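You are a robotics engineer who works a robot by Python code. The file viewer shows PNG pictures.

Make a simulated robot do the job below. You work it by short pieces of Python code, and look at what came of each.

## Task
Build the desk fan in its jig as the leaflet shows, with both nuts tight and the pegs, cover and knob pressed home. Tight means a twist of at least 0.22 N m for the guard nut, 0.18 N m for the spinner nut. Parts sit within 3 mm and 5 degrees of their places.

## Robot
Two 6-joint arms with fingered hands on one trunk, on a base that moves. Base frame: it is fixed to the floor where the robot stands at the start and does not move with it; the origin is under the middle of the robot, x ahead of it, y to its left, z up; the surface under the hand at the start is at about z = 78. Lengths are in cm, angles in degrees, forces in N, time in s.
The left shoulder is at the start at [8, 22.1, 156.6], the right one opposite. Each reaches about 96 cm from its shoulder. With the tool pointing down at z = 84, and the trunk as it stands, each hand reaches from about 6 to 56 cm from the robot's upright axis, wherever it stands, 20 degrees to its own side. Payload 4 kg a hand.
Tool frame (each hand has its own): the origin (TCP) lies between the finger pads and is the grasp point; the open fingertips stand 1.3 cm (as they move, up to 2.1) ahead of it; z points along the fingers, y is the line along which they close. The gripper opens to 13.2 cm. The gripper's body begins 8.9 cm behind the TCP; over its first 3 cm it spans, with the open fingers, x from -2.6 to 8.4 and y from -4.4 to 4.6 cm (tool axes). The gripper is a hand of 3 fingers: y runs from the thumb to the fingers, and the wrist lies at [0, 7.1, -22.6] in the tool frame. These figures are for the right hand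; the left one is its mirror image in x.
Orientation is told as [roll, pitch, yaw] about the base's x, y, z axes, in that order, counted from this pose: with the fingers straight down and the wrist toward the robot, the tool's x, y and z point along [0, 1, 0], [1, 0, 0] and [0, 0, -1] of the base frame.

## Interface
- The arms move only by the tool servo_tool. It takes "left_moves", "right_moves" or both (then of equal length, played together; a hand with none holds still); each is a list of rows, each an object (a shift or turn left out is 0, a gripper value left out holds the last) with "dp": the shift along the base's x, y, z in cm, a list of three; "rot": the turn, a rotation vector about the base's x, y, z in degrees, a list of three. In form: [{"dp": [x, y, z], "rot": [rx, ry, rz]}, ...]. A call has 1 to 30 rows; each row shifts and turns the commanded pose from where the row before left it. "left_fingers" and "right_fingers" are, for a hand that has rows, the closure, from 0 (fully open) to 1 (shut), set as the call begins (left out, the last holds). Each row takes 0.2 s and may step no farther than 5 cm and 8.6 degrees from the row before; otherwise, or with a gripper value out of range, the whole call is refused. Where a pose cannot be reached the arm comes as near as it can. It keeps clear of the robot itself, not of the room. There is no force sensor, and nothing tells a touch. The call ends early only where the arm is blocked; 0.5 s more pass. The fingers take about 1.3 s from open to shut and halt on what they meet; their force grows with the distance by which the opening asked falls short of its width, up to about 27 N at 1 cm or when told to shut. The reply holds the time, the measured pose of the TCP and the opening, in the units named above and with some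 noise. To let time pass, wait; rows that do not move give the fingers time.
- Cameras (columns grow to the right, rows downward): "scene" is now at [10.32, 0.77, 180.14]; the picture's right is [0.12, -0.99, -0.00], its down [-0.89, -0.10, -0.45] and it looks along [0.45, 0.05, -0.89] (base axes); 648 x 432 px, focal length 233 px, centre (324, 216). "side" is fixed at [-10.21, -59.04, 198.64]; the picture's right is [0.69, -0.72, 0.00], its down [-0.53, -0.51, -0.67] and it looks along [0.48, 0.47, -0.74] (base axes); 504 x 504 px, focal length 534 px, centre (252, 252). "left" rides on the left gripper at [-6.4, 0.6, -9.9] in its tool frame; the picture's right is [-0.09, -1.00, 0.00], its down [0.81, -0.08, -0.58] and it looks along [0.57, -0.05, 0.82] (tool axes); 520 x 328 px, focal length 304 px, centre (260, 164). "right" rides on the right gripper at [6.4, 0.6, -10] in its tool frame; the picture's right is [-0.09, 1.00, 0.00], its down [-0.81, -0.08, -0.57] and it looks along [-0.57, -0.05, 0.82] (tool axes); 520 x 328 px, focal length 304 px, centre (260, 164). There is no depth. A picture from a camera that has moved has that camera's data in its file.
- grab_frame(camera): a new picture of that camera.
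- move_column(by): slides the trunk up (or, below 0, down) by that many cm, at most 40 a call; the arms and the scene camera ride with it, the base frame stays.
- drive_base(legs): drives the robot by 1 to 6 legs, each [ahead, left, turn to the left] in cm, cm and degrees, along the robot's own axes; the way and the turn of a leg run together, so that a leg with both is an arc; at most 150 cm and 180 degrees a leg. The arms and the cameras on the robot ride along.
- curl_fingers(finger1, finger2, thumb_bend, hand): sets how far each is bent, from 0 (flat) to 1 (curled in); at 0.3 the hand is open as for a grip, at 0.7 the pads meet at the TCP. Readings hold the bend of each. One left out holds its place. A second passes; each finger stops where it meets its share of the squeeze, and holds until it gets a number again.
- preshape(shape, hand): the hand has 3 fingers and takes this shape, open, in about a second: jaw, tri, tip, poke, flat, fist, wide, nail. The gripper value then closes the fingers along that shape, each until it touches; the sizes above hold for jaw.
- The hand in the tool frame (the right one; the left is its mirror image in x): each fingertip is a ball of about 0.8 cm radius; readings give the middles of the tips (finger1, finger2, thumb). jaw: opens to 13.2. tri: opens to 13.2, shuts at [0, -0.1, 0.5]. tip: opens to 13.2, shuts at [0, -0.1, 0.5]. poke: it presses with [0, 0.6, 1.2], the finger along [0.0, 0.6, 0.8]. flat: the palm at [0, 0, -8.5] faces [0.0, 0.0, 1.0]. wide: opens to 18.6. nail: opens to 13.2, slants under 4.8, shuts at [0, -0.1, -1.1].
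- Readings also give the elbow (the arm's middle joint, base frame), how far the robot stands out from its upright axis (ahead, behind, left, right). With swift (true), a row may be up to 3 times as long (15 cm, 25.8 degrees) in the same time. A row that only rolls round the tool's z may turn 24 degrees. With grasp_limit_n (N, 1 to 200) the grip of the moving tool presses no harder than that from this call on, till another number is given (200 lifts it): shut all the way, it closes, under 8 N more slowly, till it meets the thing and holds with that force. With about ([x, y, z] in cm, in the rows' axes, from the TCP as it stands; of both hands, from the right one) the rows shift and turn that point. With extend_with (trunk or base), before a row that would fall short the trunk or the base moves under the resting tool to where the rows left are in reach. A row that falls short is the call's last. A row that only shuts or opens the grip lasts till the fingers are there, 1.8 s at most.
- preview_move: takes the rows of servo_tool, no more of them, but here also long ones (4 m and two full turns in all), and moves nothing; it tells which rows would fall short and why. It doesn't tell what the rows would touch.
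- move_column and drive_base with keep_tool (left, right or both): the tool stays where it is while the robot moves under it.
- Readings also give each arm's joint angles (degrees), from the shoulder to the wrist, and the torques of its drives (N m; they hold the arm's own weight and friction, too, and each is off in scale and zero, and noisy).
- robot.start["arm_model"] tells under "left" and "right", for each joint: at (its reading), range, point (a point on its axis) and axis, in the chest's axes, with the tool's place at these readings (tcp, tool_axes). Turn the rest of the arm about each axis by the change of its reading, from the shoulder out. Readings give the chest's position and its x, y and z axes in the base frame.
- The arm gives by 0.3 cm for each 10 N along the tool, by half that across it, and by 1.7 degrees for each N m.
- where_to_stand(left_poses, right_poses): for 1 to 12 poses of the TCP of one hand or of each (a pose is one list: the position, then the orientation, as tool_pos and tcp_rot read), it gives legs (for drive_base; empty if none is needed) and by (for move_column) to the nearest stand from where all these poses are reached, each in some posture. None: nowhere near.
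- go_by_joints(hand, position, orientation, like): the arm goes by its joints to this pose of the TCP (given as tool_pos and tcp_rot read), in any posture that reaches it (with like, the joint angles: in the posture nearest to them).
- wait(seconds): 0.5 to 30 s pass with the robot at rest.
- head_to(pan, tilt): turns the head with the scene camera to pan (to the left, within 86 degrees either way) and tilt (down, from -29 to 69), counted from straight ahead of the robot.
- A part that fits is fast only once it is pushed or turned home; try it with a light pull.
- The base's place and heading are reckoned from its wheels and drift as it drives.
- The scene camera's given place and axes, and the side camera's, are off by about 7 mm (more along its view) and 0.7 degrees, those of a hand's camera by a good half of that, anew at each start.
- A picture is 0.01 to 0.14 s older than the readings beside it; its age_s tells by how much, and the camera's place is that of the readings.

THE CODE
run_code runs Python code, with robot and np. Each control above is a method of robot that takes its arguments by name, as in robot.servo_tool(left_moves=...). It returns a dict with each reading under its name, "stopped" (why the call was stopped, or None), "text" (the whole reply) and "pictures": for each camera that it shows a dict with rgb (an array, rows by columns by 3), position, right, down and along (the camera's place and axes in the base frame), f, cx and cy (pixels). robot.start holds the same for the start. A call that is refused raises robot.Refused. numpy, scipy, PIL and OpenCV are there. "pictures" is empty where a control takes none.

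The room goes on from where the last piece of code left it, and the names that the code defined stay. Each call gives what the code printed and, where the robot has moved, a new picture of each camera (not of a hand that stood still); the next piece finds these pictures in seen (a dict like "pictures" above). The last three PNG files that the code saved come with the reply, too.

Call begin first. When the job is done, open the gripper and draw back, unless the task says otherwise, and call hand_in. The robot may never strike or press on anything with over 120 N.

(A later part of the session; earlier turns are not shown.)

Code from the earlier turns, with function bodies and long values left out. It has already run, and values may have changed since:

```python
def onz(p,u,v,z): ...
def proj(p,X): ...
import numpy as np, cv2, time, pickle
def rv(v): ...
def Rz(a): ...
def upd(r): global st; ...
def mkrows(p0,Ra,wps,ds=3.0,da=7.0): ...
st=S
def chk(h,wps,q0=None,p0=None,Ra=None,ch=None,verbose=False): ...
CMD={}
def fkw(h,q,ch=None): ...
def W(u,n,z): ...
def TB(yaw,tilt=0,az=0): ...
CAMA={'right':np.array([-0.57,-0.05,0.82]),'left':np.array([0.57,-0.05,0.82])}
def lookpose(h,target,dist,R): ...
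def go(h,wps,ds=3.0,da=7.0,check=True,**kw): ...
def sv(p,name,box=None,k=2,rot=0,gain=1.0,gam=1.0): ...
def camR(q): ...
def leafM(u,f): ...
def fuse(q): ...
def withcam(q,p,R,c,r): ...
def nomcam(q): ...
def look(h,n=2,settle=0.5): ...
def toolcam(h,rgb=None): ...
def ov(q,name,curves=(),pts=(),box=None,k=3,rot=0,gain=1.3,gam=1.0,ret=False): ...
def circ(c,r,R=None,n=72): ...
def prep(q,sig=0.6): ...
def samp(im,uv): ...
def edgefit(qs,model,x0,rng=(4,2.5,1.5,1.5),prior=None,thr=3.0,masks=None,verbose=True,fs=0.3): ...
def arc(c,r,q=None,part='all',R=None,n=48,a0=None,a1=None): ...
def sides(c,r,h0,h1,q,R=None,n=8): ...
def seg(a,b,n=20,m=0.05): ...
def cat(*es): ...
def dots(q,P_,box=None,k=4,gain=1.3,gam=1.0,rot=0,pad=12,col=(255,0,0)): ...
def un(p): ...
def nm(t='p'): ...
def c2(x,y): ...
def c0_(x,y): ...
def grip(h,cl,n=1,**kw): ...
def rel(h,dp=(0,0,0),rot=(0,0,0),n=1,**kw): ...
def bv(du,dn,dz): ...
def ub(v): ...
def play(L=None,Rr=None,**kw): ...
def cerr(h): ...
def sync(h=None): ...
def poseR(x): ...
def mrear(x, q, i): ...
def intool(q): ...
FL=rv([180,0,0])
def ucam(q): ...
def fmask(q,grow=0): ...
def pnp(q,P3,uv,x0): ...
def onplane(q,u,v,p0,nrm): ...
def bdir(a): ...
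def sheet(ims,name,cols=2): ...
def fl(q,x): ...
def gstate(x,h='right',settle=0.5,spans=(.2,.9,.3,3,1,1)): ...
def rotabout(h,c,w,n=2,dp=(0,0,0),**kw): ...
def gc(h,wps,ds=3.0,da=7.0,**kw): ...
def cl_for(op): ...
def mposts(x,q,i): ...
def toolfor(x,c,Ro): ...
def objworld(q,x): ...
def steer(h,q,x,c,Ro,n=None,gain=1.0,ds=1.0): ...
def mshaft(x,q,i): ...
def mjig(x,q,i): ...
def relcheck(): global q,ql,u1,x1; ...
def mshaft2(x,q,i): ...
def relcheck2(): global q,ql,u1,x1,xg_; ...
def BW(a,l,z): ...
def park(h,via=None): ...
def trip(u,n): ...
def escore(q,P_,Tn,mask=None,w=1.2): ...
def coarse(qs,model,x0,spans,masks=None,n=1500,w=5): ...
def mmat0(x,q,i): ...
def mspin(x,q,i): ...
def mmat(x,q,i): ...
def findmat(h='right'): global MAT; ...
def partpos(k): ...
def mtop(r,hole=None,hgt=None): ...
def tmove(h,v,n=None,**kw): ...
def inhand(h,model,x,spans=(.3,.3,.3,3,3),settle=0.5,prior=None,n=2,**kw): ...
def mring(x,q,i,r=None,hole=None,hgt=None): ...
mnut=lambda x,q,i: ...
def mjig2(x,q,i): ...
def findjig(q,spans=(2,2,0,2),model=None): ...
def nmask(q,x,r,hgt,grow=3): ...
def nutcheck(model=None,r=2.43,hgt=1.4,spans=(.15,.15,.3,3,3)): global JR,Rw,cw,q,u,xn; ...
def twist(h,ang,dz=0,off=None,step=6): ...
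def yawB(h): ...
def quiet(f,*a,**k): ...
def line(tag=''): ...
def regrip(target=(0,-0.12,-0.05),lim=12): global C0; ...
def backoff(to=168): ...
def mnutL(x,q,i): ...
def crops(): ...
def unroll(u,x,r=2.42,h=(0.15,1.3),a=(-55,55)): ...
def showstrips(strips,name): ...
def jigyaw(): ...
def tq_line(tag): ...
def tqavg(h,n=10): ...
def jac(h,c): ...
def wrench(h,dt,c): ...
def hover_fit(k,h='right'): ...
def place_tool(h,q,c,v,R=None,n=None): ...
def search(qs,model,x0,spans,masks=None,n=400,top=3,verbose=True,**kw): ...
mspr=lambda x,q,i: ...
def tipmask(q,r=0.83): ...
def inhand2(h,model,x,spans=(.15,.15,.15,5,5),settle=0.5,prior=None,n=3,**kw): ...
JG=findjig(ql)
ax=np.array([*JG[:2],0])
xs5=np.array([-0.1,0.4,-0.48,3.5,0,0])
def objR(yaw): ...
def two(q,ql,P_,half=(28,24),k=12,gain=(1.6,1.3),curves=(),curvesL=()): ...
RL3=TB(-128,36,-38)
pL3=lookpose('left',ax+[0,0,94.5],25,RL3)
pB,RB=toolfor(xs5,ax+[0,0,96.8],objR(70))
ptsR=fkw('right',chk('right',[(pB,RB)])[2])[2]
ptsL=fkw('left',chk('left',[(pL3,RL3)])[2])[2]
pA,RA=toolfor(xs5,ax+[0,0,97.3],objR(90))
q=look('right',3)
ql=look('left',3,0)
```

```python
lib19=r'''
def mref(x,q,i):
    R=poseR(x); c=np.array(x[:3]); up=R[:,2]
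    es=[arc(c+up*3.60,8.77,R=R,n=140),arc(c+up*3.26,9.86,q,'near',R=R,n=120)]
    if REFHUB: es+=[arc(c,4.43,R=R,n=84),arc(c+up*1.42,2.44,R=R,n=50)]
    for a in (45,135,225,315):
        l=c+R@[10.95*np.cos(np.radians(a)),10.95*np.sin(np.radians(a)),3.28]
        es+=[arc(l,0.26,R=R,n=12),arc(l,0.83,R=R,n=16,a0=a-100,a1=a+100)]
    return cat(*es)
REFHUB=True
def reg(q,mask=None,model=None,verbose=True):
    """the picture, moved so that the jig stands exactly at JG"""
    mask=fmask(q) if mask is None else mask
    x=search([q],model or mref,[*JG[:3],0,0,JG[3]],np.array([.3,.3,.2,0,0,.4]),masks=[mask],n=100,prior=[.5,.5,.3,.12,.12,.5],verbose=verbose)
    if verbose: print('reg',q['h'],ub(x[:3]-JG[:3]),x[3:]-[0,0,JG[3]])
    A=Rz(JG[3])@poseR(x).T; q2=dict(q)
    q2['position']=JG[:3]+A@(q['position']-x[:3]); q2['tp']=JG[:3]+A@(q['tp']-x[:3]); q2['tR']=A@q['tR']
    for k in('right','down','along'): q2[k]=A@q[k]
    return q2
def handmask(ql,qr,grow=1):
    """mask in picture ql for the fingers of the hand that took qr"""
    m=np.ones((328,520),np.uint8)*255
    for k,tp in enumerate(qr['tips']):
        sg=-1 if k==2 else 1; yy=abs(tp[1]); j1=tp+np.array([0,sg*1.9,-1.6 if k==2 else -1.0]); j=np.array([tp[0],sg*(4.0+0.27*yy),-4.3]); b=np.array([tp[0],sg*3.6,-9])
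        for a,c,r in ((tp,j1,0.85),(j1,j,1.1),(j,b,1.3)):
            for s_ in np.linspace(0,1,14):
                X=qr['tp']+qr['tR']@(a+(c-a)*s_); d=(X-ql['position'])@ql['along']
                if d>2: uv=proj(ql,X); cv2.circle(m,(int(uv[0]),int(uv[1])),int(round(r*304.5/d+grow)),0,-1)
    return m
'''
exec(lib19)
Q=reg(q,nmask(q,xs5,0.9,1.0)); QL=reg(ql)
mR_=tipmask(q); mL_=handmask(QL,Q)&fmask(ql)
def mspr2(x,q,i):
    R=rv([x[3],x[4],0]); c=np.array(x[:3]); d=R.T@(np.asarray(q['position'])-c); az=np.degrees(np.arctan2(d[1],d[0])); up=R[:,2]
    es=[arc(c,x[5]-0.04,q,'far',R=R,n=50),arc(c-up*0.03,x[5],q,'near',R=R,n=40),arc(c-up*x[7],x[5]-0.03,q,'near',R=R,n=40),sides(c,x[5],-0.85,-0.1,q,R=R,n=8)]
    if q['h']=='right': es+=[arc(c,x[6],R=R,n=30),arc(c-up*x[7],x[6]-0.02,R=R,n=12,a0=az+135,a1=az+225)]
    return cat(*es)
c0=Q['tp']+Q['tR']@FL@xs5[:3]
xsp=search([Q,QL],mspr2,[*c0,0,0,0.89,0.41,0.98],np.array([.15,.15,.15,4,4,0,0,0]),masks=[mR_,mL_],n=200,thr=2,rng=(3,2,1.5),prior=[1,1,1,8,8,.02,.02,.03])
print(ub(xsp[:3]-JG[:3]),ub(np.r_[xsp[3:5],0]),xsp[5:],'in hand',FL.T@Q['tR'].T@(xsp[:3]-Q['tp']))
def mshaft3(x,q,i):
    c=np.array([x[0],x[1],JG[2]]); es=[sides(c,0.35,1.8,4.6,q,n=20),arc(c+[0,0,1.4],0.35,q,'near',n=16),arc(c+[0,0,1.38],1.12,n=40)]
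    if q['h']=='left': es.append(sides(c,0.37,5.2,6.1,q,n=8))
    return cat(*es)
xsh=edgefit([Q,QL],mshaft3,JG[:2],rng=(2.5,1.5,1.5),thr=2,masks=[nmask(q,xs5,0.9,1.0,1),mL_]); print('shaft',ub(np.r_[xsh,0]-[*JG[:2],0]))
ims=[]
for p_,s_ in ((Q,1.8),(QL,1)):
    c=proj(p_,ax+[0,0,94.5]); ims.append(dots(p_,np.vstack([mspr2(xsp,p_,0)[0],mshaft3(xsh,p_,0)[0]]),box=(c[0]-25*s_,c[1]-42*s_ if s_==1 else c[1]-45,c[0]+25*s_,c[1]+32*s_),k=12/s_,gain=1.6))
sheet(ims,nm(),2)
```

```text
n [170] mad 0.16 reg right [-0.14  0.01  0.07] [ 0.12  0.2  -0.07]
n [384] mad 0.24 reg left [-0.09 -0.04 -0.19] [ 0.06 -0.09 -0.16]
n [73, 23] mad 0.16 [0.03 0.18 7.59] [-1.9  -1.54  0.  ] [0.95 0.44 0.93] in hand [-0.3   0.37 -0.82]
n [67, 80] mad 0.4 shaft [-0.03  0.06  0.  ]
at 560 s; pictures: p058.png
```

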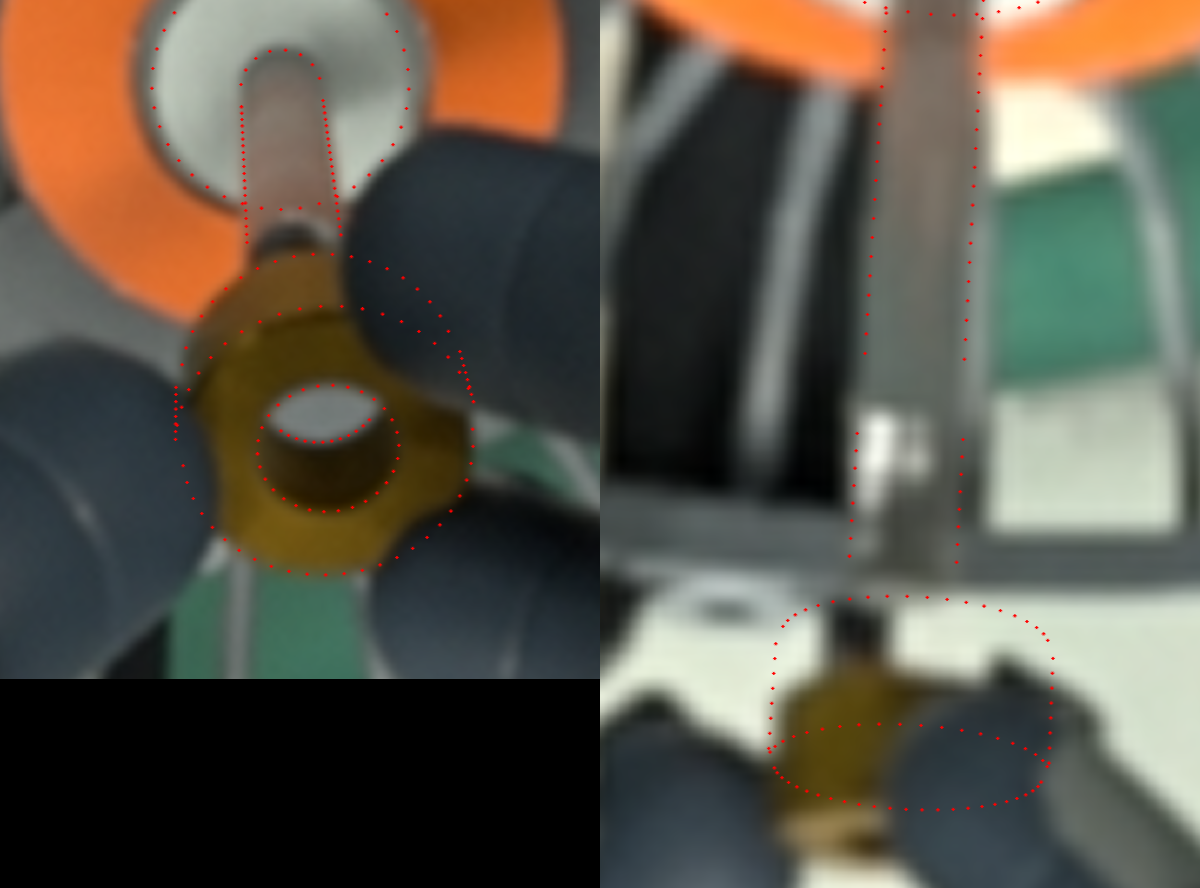

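```python
def fitsp(Q,QL,c0,rng=(2,1.5,1.5)):
    mL_=handmask(QL,Q,0)
    x=edgefit([Q,QL],mspr2,[*c0,0,0,0.90,0.42,0.98],masks=[tipmask(Q),mL_],thr=2,rng=rng,prior=[1,1,1,5,5,.005,.01,.02])
    print('spacer top',ub(x[:3]-JG[:3]),'tilt',ub(np.r_[x[3:5],0]),x[5:],'in hand',FL.T@Q['tR'].T@(x[:3]-Q['tp'])); return x
def showsp(Q,QL,x):
    ims=[]
    for p_,s_ in ((Q,1.8),(QL,1)):
        c=proj(p_,x[:3]); ims.append(dots(p_,np.vstack([mspr2(x,p_,0)[0],mshaft3(xsh,p_,0)[0]]),box=(c[0]-25*s_,c[1]-32*s_,c[0]+25*s_,c[1]+18*s_),k=12/s_,gain=1.6))
    sheet(ims,nm(),2)
d=xsp[:3]-Q['position']; c0=Q['position']+d*((xsp[2]+0.55-Q['position'][2])/d[2])
xsp=fitsp(Q,QL,c0); showsp(Q,QL,xsp)
```

```text
n [74, 26] mad 0.17 spacer top [ 0.14 -0.11  8.14] tilt [-1.32 -1.24  0.  ] [0.91 0.42 0.87] in hand [ 0.01  0.33 -0.27]
at 560 s; pictures: p059.png
```

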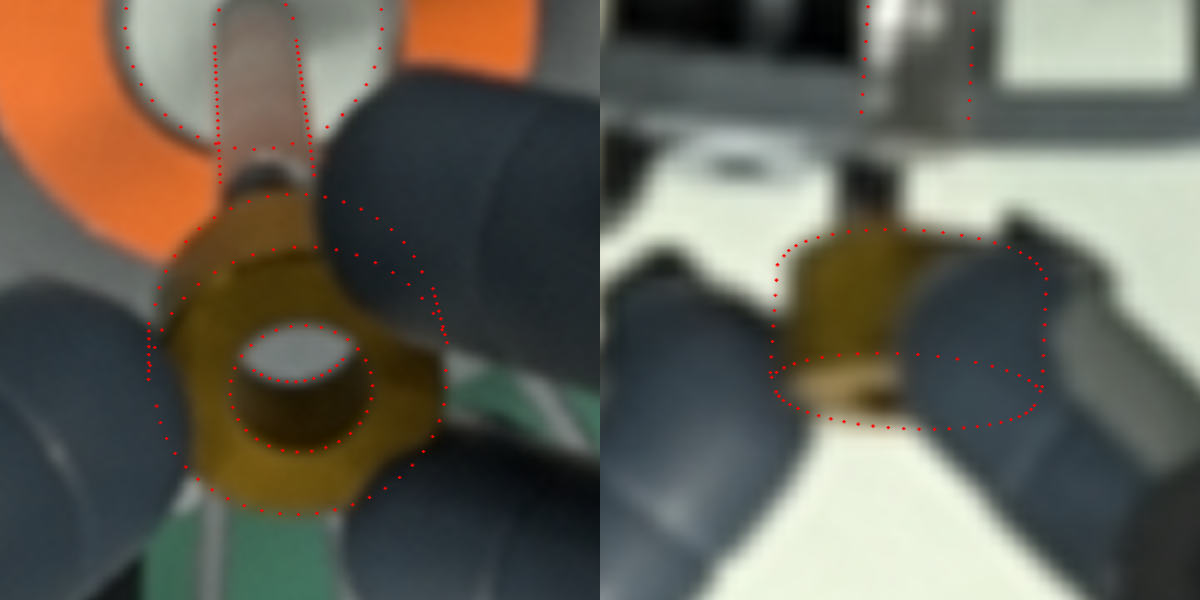

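```python
xin3=FL.T@Q['tR'].T@(xsp[:3]-Q['tp'])
def spcheck(show=False):
    global q,ql,Q,QL,xsp
    q=look('right',3); ql=look('left',3,0)
    Q=reg(q,nmask(q,xs5,0.9,1.0),verbose=False); QL=reg(ql,verbose=False)
    c0=Q['tp']+Q['tR']@FL@xin3; print('rigid pred - shaft',ub(c0-[*xsh,JG[2]]),'cerr',cerr('right'))
    xsp=fitsp(Q,QL,c0)
    if show: showsp(Q,QL,xsp)
    return c0-[*xsh,JG[2]]
d=xsp[:3]-[*xsh,JG[2]]
rel('right',[-d[0],-d[1],-0.5],n=2); d=spcheck(True)
```

```text
rigid pred - shaft [ 0.05 -0.03  7.71] cerr [ 0.03 -0.   -0.03 -0.16  0.15 -0.11]
n [74, 24] mad 0.18 spacer top [-0.02  0.02  7.72] tilt [-1.78 -0.3   0.  ] [0.9  0.42 0.87] in hand [ 0.01  0.36 -0.27]
at 561 s; pictures: scene, right, side, p060.png
```

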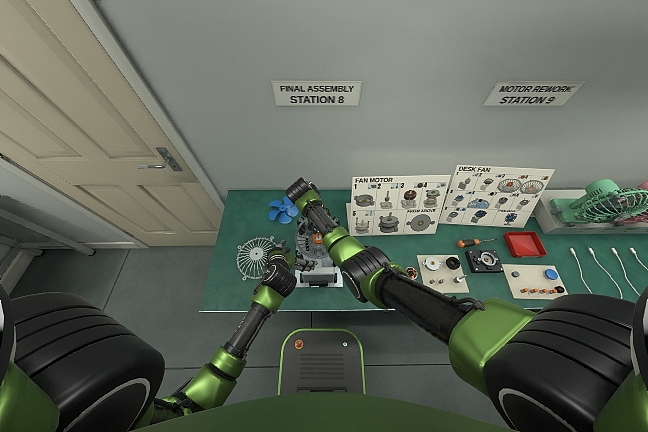

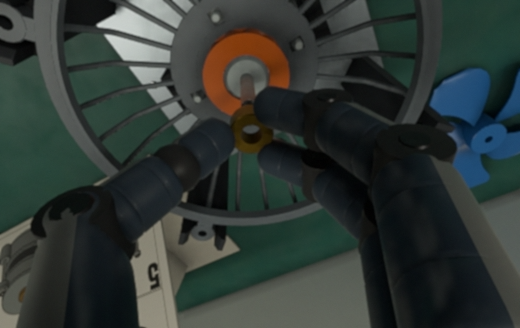

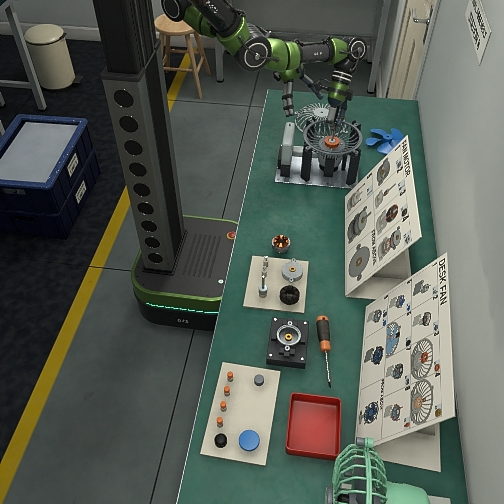

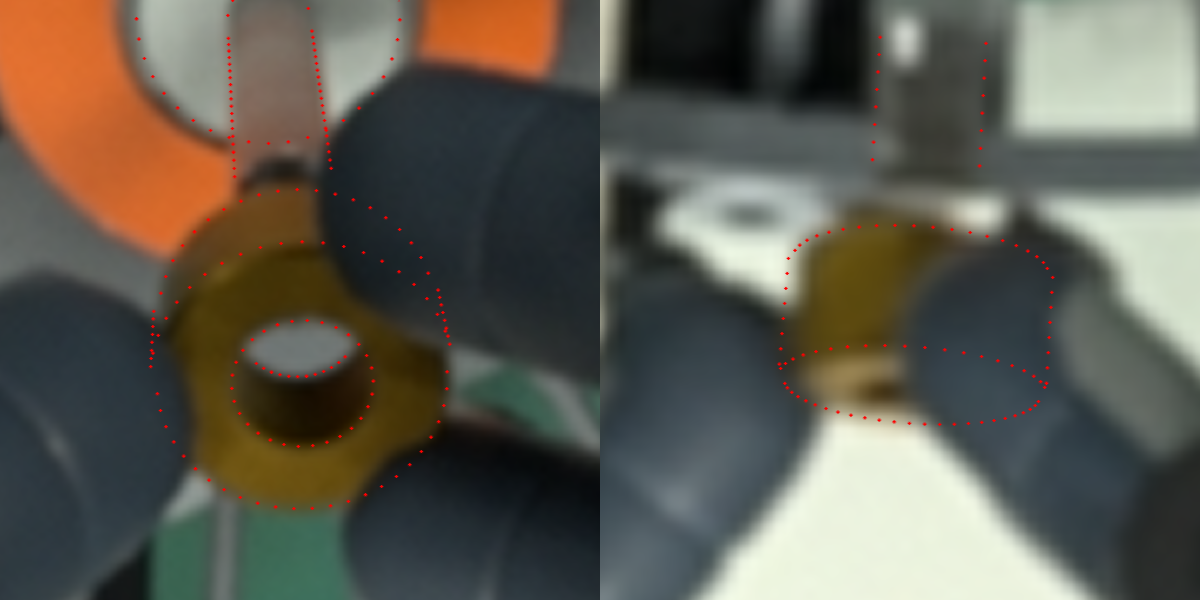

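```python
rel('right',bv(-0.03,0.03,-0.3)); d=spcheck()
for i in range(3):
    rel('right',[0,0,-0.3]); d=spcheck(i==2)
    if cerr('right')[2]>0.25: showsp(Q,QL,xsp); break
```

```text
rigid pred - shaft [ 0.02 -0.03  7.37] cerr [ 0.07 -0.06 -0.09 -0.16  0.15 -0.11]
n [69, 24] mad 0.19 spacer top [-0.04  0.01  7.4 ] tilt [-1.62 -0.1   0.  ] [0.9  0.42 0.86] in hand [ 0.02  0.36 -0.24]
rigid pred - shaft [0.   0.06 7.1 ] cerr [ 0.01 -0.03  0.01 -0.07  0.19 -0.1 ]
n [70, 19] mad 0.15 spacer top [-0.07  0.11  7.09] tilt [0.26 3.41 0.  ] [0.9  0.41 1.03] in hand [-0.    0.37 -0.28]
rigid pred - shaft [0.07 0.04 6.82] cerr [ 0.07  0.04 -0.1  -0.07  0.19 -0.1 ]
n [65, 26] mad 0.15 spacer top [0.   0.06 6.88] tilt [-1.45  0.    0.  ] [0.9  0.41 1.01] in hand [ 0.03  0.37 -0.22]
rigid pred - shaft [0.04 0.03 6.55] cerr [ 0.03 -0.04 -0.04 -0.07  0.19 -0.1 ]
n [66, 27] mad 0.16 spacer top [-0.02  0.05  6.6 ] tilt [-0.47  2.31  0.  ] [0.9  0.41 0.98] in hand [ 0.03  0.37 -0.22]
at 565 s; pictures: scene, right, side, p061.png
```

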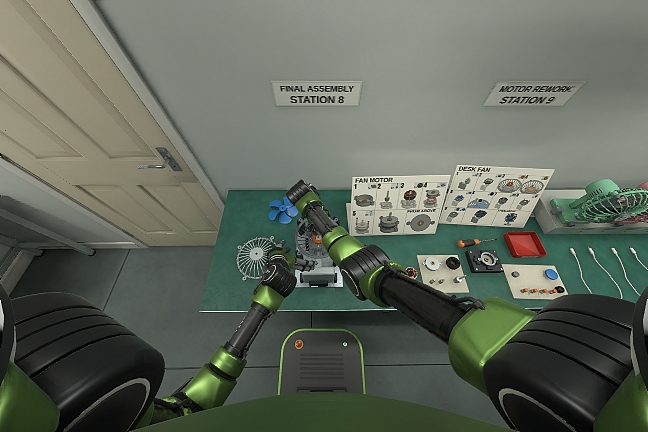

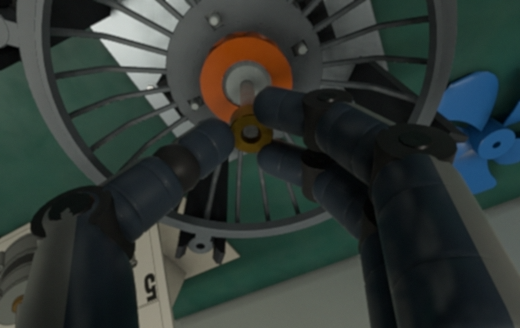

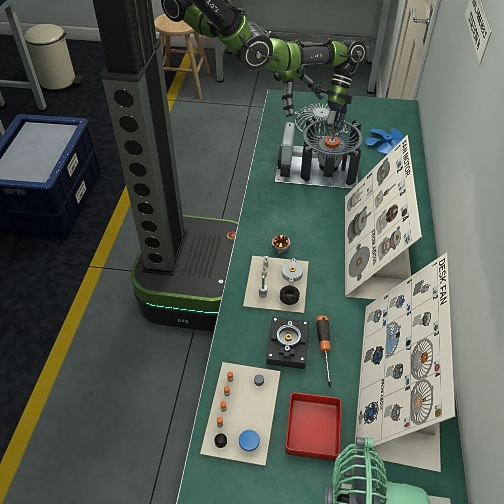

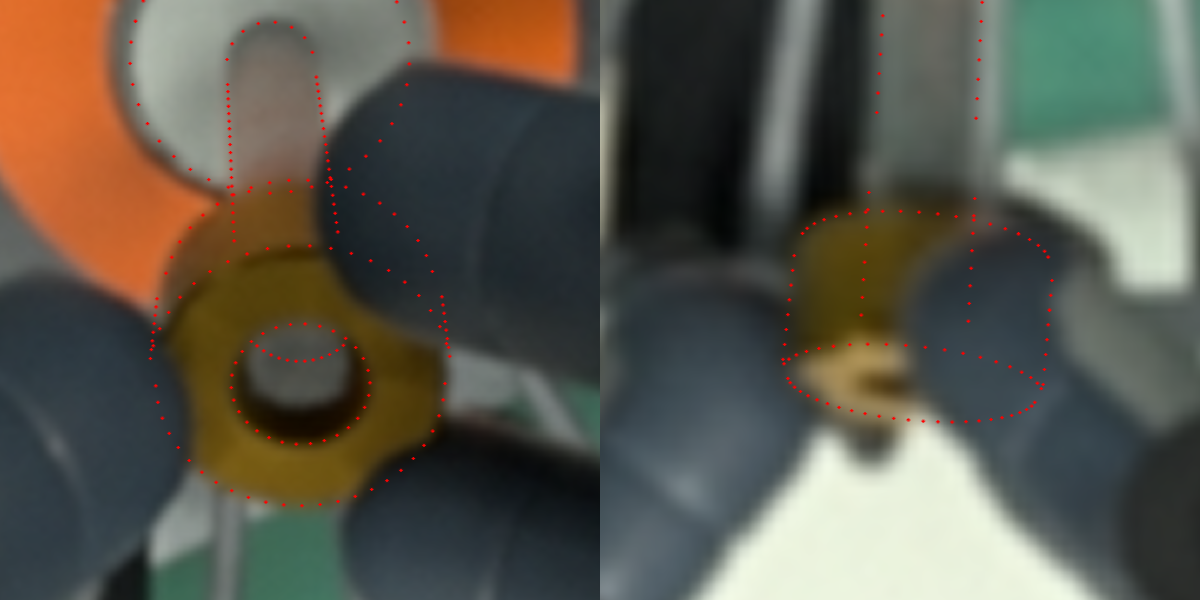

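```python
def rigid():
    global q,Q
    q=look('right',2); Q=reg(q,nmask(q,xs5,0.9,1.0),verbose=False); d=Q['tp']+Q['tR']@FL@xin3-[*xsh,JG[2]]; print(ub(d),cerr('right')); return d
while d[2]>2.95:
    dz=min(0.8,d[2]-2.85); rel('right',[-0.5*d[0],-0.5*d[1],-dz],n=2); d=rigid()
    if cerr('right')[2]>0.3: print('stall'); break
else:
    grip('right',cl_for(2.8),n=3)
    q=look('right',2); a=ov(q,'',k=4,box=(170,50,350,230),gain=1.6,ret=True)
    rel('right',[0,0,6],n=6)
    ql=look('left',3); QL=reg(ql)
    c=proj(QL,ax+[0,0,91]); top=np.array([*xsh,JG[2]])
    sheet([a,ov(QL,'',[circ(top+[0,0,2.38],0.88),circ(top+[0,0,1.4],0.88)],k=9,box=(c[0]-40,c[1]-35,c[0]+40,c[1]+45),gain=1.3,ret=True)],nm(),2)
```

```text
[0.04 0.02 5.6 ] [ 0.05  0.1  -0.1  -0.07  0.19 -0.1 ]
[0.01 0.02 4.87] [-0.   -0.   -0.02 -0.16  0.15 -0.11]
[-0.02  0.01  4.15] [-0.02 -0.05  0.06 -0.16  0.15 -0.11]
[ 0.04 -0.    3.48] [-0.04 -0.01  0.12 -0.16  0.15 -0.11]
[-0.01 -0.06  2.66] [ 0.09 -0.03 -0.06 -0.16  0.15 -0.11]
grip 0.788 open 2.75 [[1.22, 2.14, 0.55], [-1.11, 2.19, 0.45], [0.02, -2.35, 0.33]] [0.62, 0.62, 0.62]
n [388] mad 0.25 reg left [-0.09 -0.04 -0.19] [ 0.05 -0.09 -0.15]
at 576 s; pictures: scene, right, side, p062.png
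```

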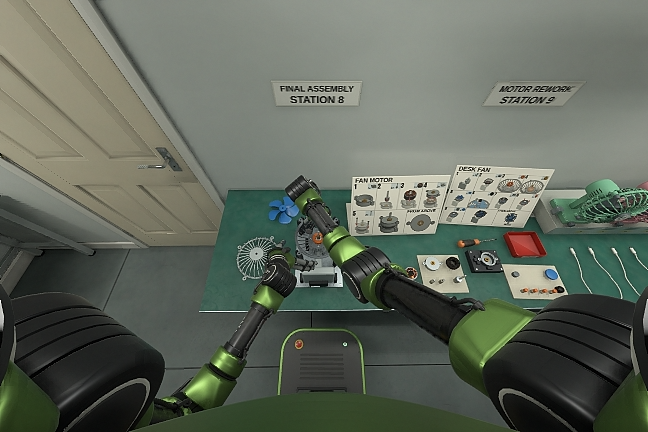

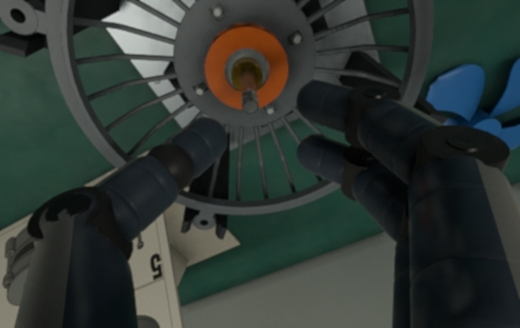

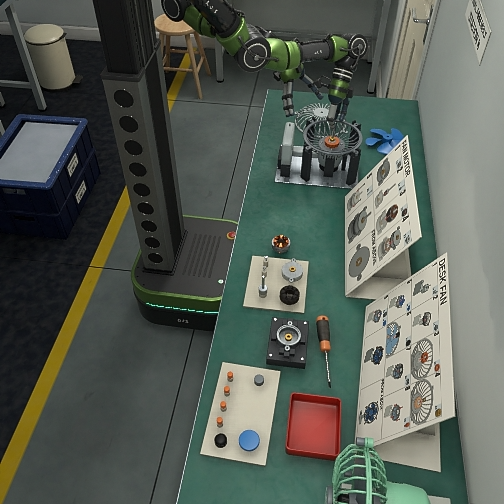

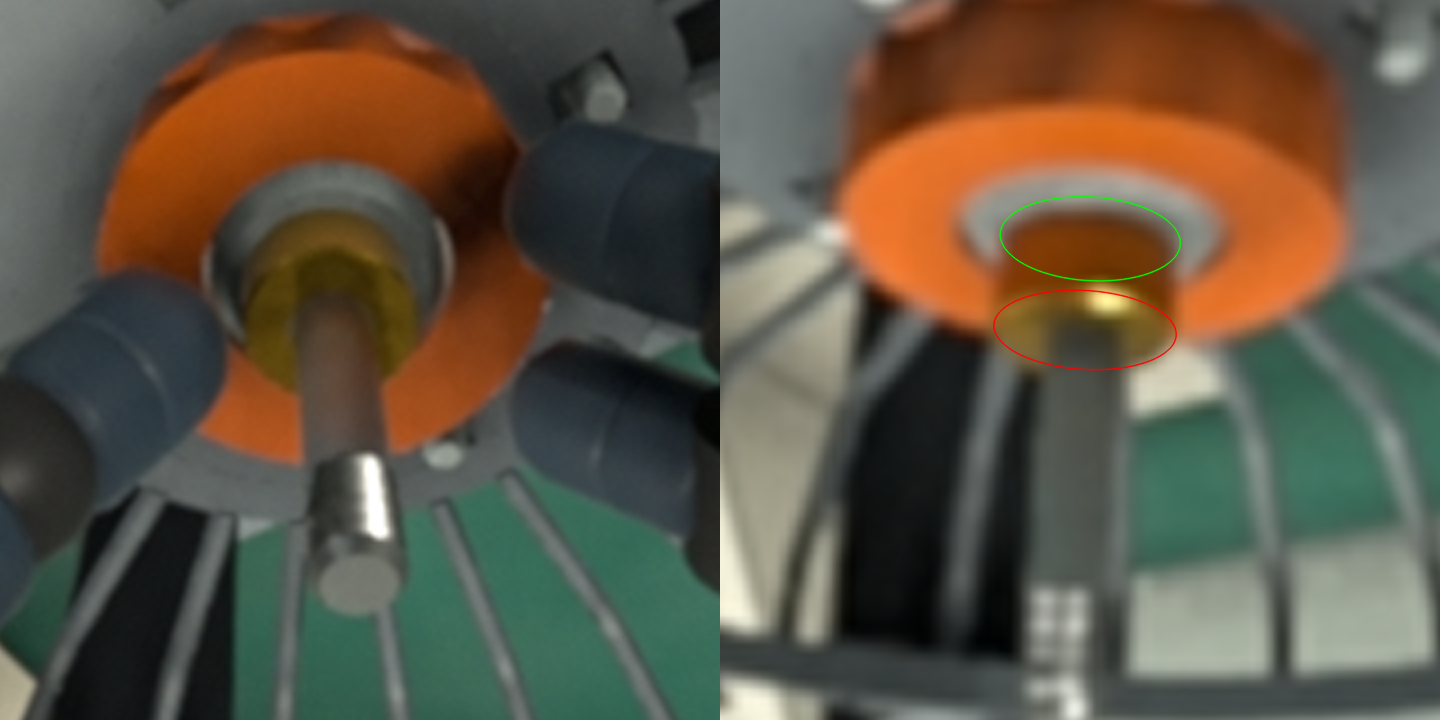

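```python
JGshaft=np.r_[xsh,0]-[*JG[:2],0]; SHL=Rz(JG[3]).T@JGshaft; print(SHL)
pR,RR=CMD['right']
park('right',[(pR+[0,0,1],TB(95)),(W(102,37,105),TB(115,10))]); grip('right',0.0,n=3)
B0=onz(ql,478,90,81); print(un(B0))
upd(robot.move_column(by=-4)) if False else None
bp=[]
for yaw,tilt,az,d in [(-100,10,0,28),(-140,10,-30,28),(-65,22,20,30)]:
    R=TB(yaw,tilt,az); p=lookpose('left',B0,d,R); print(un(p),chk('left',[(W(124,38,106),TB(-120,20)),(p,R)]))
```

```text
[-0.06  0.03  0.  ]
grip 0.0 open 12.98 [[1.22, 7.39, 0.55], [-1.15, 7.42, 0.56], [0.01, -7.54, 0.43]] [0.3, 0.3, 0.31]
[127.42  64.03  81.  ]
[128.3   52.35  92.2 ] (np.float64(0.0), np.float64(31.2), array([-11.,  21.,   0.,  58., -44., -75., -76.]))
[135.3   55.43  92.26] (np.float64(0.0), np.float64(31.2), array([   2.,   19.,    0.,   62.,  -28.,  -43., -126.]))
[120.47  50.26  90.67] (np.float64(0.0), np.float64(20.8), array([-22.,  25.,   0.,  48., -39., -92., -30.]))
at 581 s; pictures: scene, right, side
```

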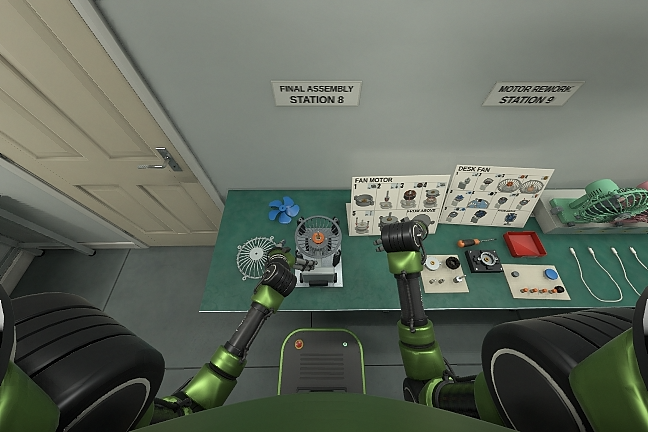

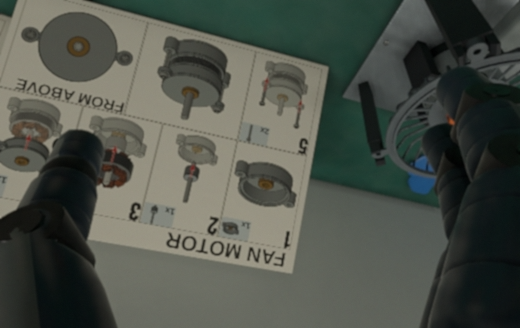

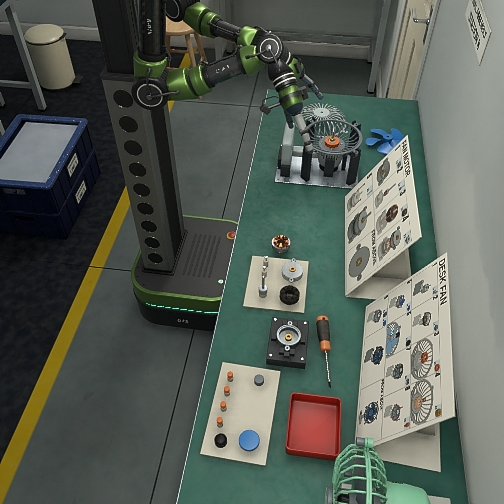

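```python
lib20=r'''
def handpts(h,tips=None):
    tips=np.array(st[h+'_fingertips'] if tips is None else tips); s_=1 if h=='right' else -1; P_=[]
    for k,tp in enumerate(tips):
        sg=-1 if k==2 else 1; j=np.array([tp[0],sg*(4.0+0.27*abs(tp[1])),-4.3]); b=np.array([tp[0],sg*3.6,-9])
        P_+=[(*tp,1.0),(*((tp+j)/2+[0,sg*0.3,0.3]),1.1),(*j,1.3),(*b,1.5)]
    P_+=[(0,0,-12,4.8),(s_*6.8,0.6,-11,2.0),(0,2.6,-17,4.5),(0,7.1,-22.6,6)]
    return np.array(P_)
def obst(X):
    l=(X-JG[:3])@Rz(JG[3]); r=np.hypot(l[:,0],l[:,1]); z=X[:,2]
    def cyl(r,R_,top): return np.hypot(np.maximum(r-R_,0),np.maximum(z-top,0))
    d=[cyl(r,12.3,92.7),cyl(r,TOPR,TOPZ),np.sqrt(np.maximum(np.abs(l[:,0]-15)-2,0)**2+np.maximum(np.abs(l[:,1])-6.3,0)**2+np.maximum(z-92.8,0)**2),z-78.1]
    if FG is not None: d.append(cyl(np.hypot(*(X[:,:2]-FG[:2]).T),11.8,84))
    return np.min(d,0)
def clear(h,wps,tips=None):
    H=handpts(h,tips); p,R=CMD[h]; m=99
    for w in mkrows(p,R,wps,1.5,5):
        p=p+w['dp'];R=rv(w['rot'])@R; m=min(m,(obst(p+H[:,:3]@R.T)-H[:,3]).min())
    return round(m,1)
def gs(h,wps,need=1.5,**kw):
    c=clear(h,wps)
    if c<need: raise RuntimeError('clearance %s'%c)
    return gc(h,wps,**kw)
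'''
exec(lib20); TOPR,TOPZ=1.0,95.3; FG=W(138.5,41,80)
bp=[]
for i,(yaw,tilt,az,d) in enumerate([(-140,10,-30,29),(-110,0,0,29),(-150,30,-60,28)]):
    R=TB(yaw,tilt,az); p=lookpose('left',B0,d,R); w=([(W(126,40,104),TB(-130,20,-30))] if i==0 else [])+[(p,R)]; print(un(p),clear('left',w),chk('left',w))
    if clear('left',w)<1.5: continue
    gs('left',w); bp.append(look('left',3))
ims=[]
for q_ in bp:
    c=proj(q_,B0); ims.append(ov(q_,'',box=(c[0]-100,c[1]-85,c[0]+100,c[1]+85),k=4,gain=1.3,ret=True)); print(c)
sheet(ims[:2],nm(),2); sheet(ims[2:] or ims[:1],nm(),1)
```

```text
[135.77  54.91  92.97] 3.9 (np.float64(0.0), np.float64(32.7), array([   3.,   17.,    0.,   65.,  -26.,  -44., -127.]))
[130.09  54.22  94.88] 1.9 (np.float64(0.0), np.float64(39.8), array([ -8.,  28.,   0.,  54., -40., -75., -94.]))
[139.85  55.93  87.53] 1.4 (np.float64(1.39), np.float64(0.0), array([  17.,   23.,    0.,   44.,   24.,  -23., -172.]))
[256.89 166.84]
[256.37 168.02]
at 587 s; pictures: scene, left, side, p063.png, p064.png
```

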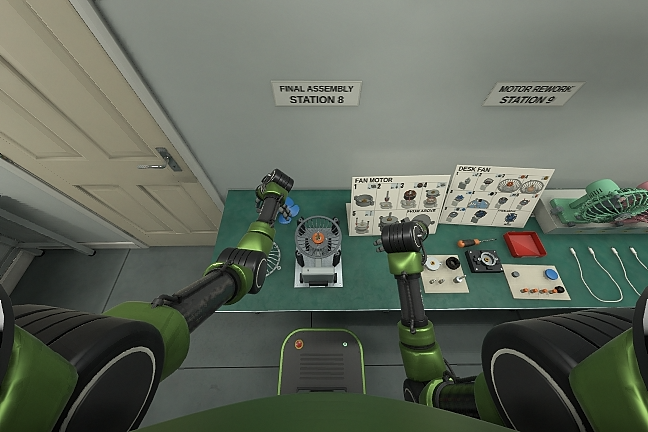

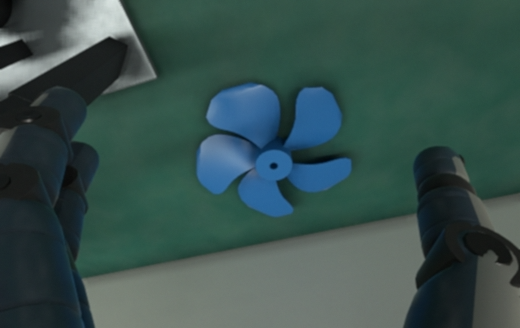

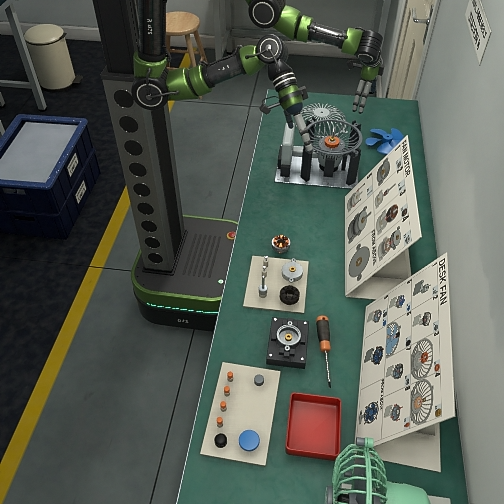

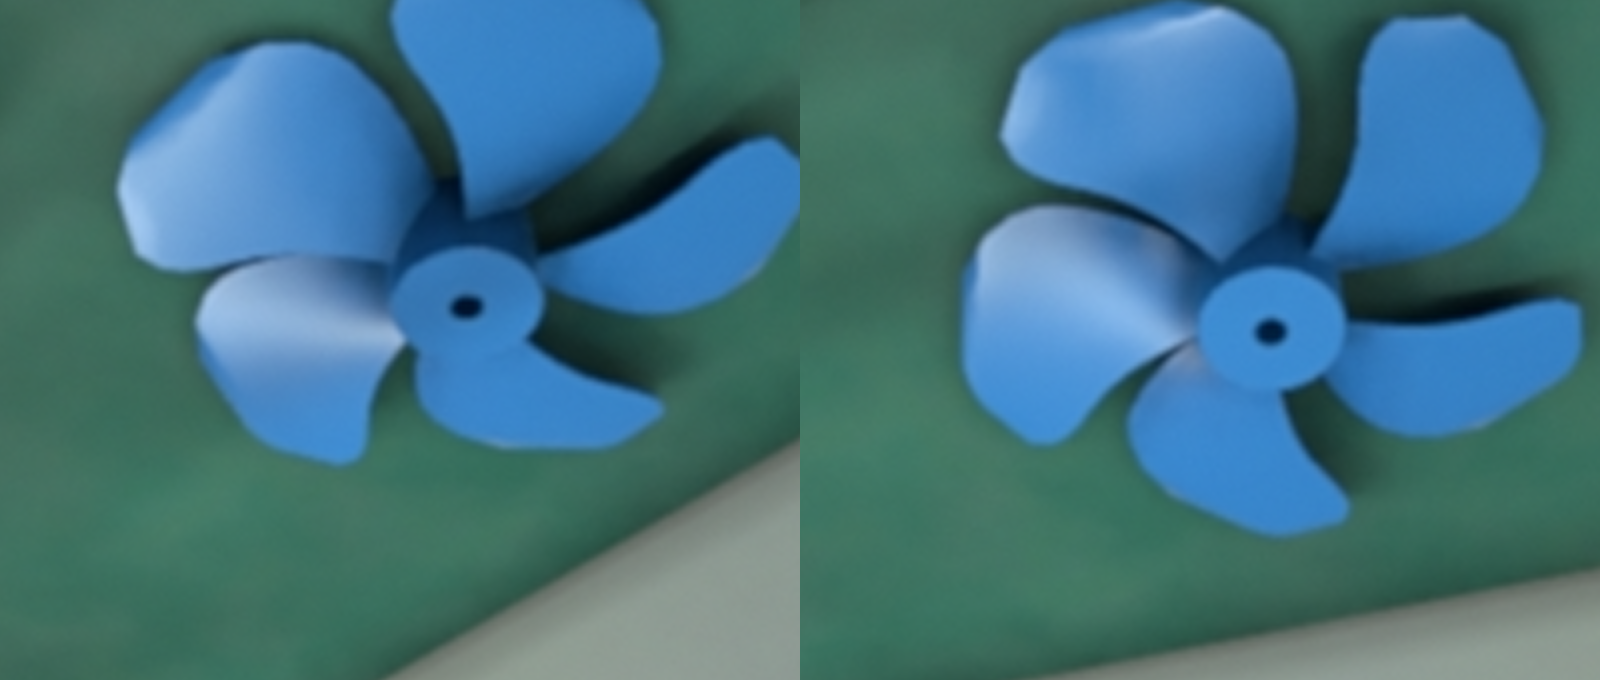

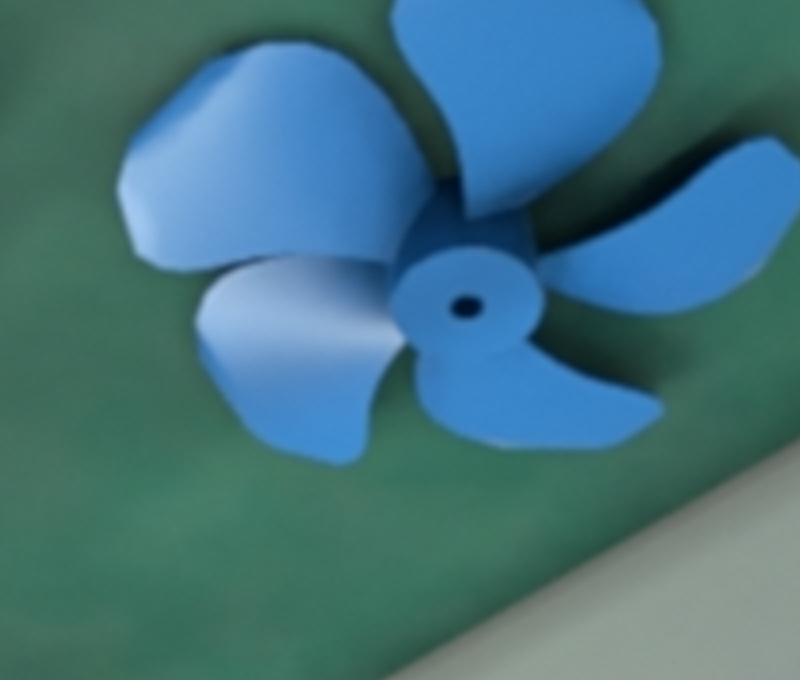

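```python
import inspect
import dis
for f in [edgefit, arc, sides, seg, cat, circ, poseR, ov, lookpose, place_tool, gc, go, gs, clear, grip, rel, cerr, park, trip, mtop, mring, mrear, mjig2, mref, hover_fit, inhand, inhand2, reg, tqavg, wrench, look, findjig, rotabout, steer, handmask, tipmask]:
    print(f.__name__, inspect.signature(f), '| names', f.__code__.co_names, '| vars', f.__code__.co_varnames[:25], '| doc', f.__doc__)
print(FL, JG, SHL, xsh)
for i,q in enumerate(bp): sv(q, f'bp{i}.png', k=2, gain=1.3)
```

```text
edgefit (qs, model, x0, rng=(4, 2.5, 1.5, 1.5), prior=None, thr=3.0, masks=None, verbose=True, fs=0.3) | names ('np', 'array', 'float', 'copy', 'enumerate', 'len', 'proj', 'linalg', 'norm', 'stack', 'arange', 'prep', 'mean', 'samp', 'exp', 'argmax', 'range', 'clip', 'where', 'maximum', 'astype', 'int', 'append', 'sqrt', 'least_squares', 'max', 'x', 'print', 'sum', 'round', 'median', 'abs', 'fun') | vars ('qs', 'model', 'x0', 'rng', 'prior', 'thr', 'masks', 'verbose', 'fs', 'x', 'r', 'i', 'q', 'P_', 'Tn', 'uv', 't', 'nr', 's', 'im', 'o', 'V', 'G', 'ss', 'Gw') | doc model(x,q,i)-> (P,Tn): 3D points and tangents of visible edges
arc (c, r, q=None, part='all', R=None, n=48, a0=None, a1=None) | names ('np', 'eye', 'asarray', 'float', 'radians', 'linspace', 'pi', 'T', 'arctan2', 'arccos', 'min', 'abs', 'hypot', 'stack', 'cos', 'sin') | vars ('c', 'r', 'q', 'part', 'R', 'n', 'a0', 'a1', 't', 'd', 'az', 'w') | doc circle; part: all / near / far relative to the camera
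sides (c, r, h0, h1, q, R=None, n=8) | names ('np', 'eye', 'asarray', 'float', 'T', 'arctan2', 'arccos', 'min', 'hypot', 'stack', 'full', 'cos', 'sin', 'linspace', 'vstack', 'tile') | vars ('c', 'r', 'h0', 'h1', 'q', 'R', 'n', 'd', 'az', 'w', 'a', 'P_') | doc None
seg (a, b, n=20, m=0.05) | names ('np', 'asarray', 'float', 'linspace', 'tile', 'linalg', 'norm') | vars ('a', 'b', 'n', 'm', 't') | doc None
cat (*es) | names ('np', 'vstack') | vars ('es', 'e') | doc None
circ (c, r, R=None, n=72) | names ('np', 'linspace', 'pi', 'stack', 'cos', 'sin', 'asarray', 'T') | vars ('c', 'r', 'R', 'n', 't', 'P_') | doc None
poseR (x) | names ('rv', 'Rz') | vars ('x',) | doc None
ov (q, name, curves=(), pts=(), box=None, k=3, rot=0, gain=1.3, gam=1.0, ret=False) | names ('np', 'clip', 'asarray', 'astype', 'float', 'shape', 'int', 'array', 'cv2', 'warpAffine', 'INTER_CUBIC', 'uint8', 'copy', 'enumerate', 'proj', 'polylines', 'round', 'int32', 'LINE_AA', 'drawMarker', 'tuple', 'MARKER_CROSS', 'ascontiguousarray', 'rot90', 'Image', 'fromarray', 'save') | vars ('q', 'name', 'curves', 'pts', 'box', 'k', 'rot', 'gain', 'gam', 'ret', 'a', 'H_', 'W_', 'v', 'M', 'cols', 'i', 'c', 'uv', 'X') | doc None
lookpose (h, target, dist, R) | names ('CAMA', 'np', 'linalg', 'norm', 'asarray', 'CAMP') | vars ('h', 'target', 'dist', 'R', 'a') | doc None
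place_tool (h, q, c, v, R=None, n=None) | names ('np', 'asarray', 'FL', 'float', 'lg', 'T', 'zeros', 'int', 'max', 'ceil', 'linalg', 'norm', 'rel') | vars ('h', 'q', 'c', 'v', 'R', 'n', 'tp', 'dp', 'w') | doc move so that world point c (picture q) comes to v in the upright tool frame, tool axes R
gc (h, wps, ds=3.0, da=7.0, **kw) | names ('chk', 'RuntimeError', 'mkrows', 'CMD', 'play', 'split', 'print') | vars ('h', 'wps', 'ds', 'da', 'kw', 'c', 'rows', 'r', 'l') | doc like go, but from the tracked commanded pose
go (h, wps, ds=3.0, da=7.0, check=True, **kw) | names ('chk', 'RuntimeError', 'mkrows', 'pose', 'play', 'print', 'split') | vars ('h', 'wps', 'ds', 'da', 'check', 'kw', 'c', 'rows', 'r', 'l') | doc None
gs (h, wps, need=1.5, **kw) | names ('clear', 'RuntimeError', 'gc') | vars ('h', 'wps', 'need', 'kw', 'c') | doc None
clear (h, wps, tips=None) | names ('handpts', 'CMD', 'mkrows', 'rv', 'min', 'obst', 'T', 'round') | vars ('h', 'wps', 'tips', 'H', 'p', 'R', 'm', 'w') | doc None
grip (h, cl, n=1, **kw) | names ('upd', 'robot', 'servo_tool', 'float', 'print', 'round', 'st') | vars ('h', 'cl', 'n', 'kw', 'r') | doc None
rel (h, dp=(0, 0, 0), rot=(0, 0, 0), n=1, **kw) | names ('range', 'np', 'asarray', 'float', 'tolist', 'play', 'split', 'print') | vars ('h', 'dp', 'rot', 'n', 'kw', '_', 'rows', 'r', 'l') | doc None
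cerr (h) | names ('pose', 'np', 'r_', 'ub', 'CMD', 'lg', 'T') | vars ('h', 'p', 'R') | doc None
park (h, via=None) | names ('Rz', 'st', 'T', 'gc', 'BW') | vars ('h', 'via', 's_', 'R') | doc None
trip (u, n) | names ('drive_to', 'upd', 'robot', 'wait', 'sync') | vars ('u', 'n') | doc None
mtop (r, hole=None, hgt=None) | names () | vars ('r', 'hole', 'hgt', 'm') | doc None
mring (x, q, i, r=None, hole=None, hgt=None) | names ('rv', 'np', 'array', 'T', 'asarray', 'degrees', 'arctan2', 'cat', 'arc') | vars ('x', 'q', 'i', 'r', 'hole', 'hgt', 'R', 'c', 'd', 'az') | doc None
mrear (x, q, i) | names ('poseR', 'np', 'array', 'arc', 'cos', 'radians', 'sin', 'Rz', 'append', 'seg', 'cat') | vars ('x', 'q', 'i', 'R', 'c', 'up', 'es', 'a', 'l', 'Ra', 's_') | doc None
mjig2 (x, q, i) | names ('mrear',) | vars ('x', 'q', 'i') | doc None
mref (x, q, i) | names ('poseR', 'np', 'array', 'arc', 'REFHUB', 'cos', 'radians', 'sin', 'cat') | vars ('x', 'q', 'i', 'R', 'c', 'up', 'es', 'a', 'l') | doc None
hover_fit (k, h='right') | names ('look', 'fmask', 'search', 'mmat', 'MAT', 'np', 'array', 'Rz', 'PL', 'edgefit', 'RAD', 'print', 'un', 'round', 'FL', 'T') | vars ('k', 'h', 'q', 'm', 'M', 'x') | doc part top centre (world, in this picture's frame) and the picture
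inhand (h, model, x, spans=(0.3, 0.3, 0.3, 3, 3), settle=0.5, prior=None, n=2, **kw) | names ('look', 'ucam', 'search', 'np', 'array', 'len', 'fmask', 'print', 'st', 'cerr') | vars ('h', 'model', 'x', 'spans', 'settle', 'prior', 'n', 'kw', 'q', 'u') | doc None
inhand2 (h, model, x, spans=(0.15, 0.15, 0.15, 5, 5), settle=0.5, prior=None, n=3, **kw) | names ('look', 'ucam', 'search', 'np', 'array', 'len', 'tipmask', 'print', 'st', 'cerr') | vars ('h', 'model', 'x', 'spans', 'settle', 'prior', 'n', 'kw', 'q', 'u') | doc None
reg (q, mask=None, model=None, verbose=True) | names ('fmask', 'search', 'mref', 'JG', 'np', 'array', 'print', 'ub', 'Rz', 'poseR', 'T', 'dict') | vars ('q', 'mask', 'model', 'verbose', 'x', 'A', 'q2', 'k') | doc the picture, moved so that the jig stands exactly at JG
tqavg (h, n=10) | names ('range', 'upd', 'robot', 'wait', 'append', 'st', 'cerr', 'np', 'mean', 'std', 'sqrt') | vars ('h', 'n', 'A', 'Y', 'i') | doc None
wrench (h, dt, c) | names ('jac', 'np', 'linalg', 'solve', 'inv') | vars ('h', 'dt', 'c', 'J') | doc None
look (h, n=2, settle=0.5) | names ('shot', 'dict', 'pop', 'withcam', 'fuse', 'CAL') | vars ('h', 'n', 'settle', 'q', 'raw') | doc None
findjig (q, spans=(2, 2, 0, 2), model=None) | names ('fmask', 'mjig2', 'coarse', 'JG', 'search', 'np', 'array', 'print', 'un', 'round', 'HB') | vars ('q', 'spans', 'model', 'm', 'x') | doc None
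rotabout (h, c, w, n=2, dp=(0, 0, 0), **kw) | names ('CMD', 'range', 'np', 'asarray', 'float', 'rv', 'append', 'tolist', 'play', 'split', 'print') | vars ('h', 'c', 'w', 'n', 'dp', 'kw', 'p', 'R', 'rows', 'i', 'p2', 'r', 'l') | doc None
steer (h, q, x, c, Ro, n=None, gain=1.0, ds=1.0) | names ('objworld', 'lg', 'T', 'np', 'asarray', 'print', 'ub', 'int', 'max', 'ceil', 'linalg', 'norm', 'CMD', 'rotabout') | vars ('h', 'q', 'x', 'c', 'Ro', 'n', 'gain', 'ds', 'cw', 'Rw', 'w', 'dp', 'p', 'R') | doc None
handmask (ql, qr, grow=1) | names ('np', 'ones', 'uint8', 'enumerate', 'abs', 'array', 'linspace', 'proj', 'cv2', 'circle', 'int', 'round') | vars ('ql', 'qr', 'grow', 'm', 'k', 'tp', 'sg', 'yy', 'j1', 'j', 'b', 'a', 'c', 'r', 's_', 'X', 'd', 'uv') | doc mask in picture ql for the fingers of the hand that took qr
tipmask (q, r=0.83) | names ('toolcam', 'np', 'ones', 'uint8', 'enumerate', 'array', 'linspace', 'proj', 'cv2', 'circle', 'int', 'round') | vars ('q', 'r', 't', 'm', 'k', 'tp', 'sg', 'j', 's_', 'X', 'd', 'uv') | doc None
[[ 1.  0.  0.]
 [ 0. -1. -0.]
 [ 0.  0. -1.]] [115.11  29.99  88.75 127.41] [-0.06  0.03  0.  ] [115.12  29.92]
at 587 s; pictures: bp0.png, bp1.png
```

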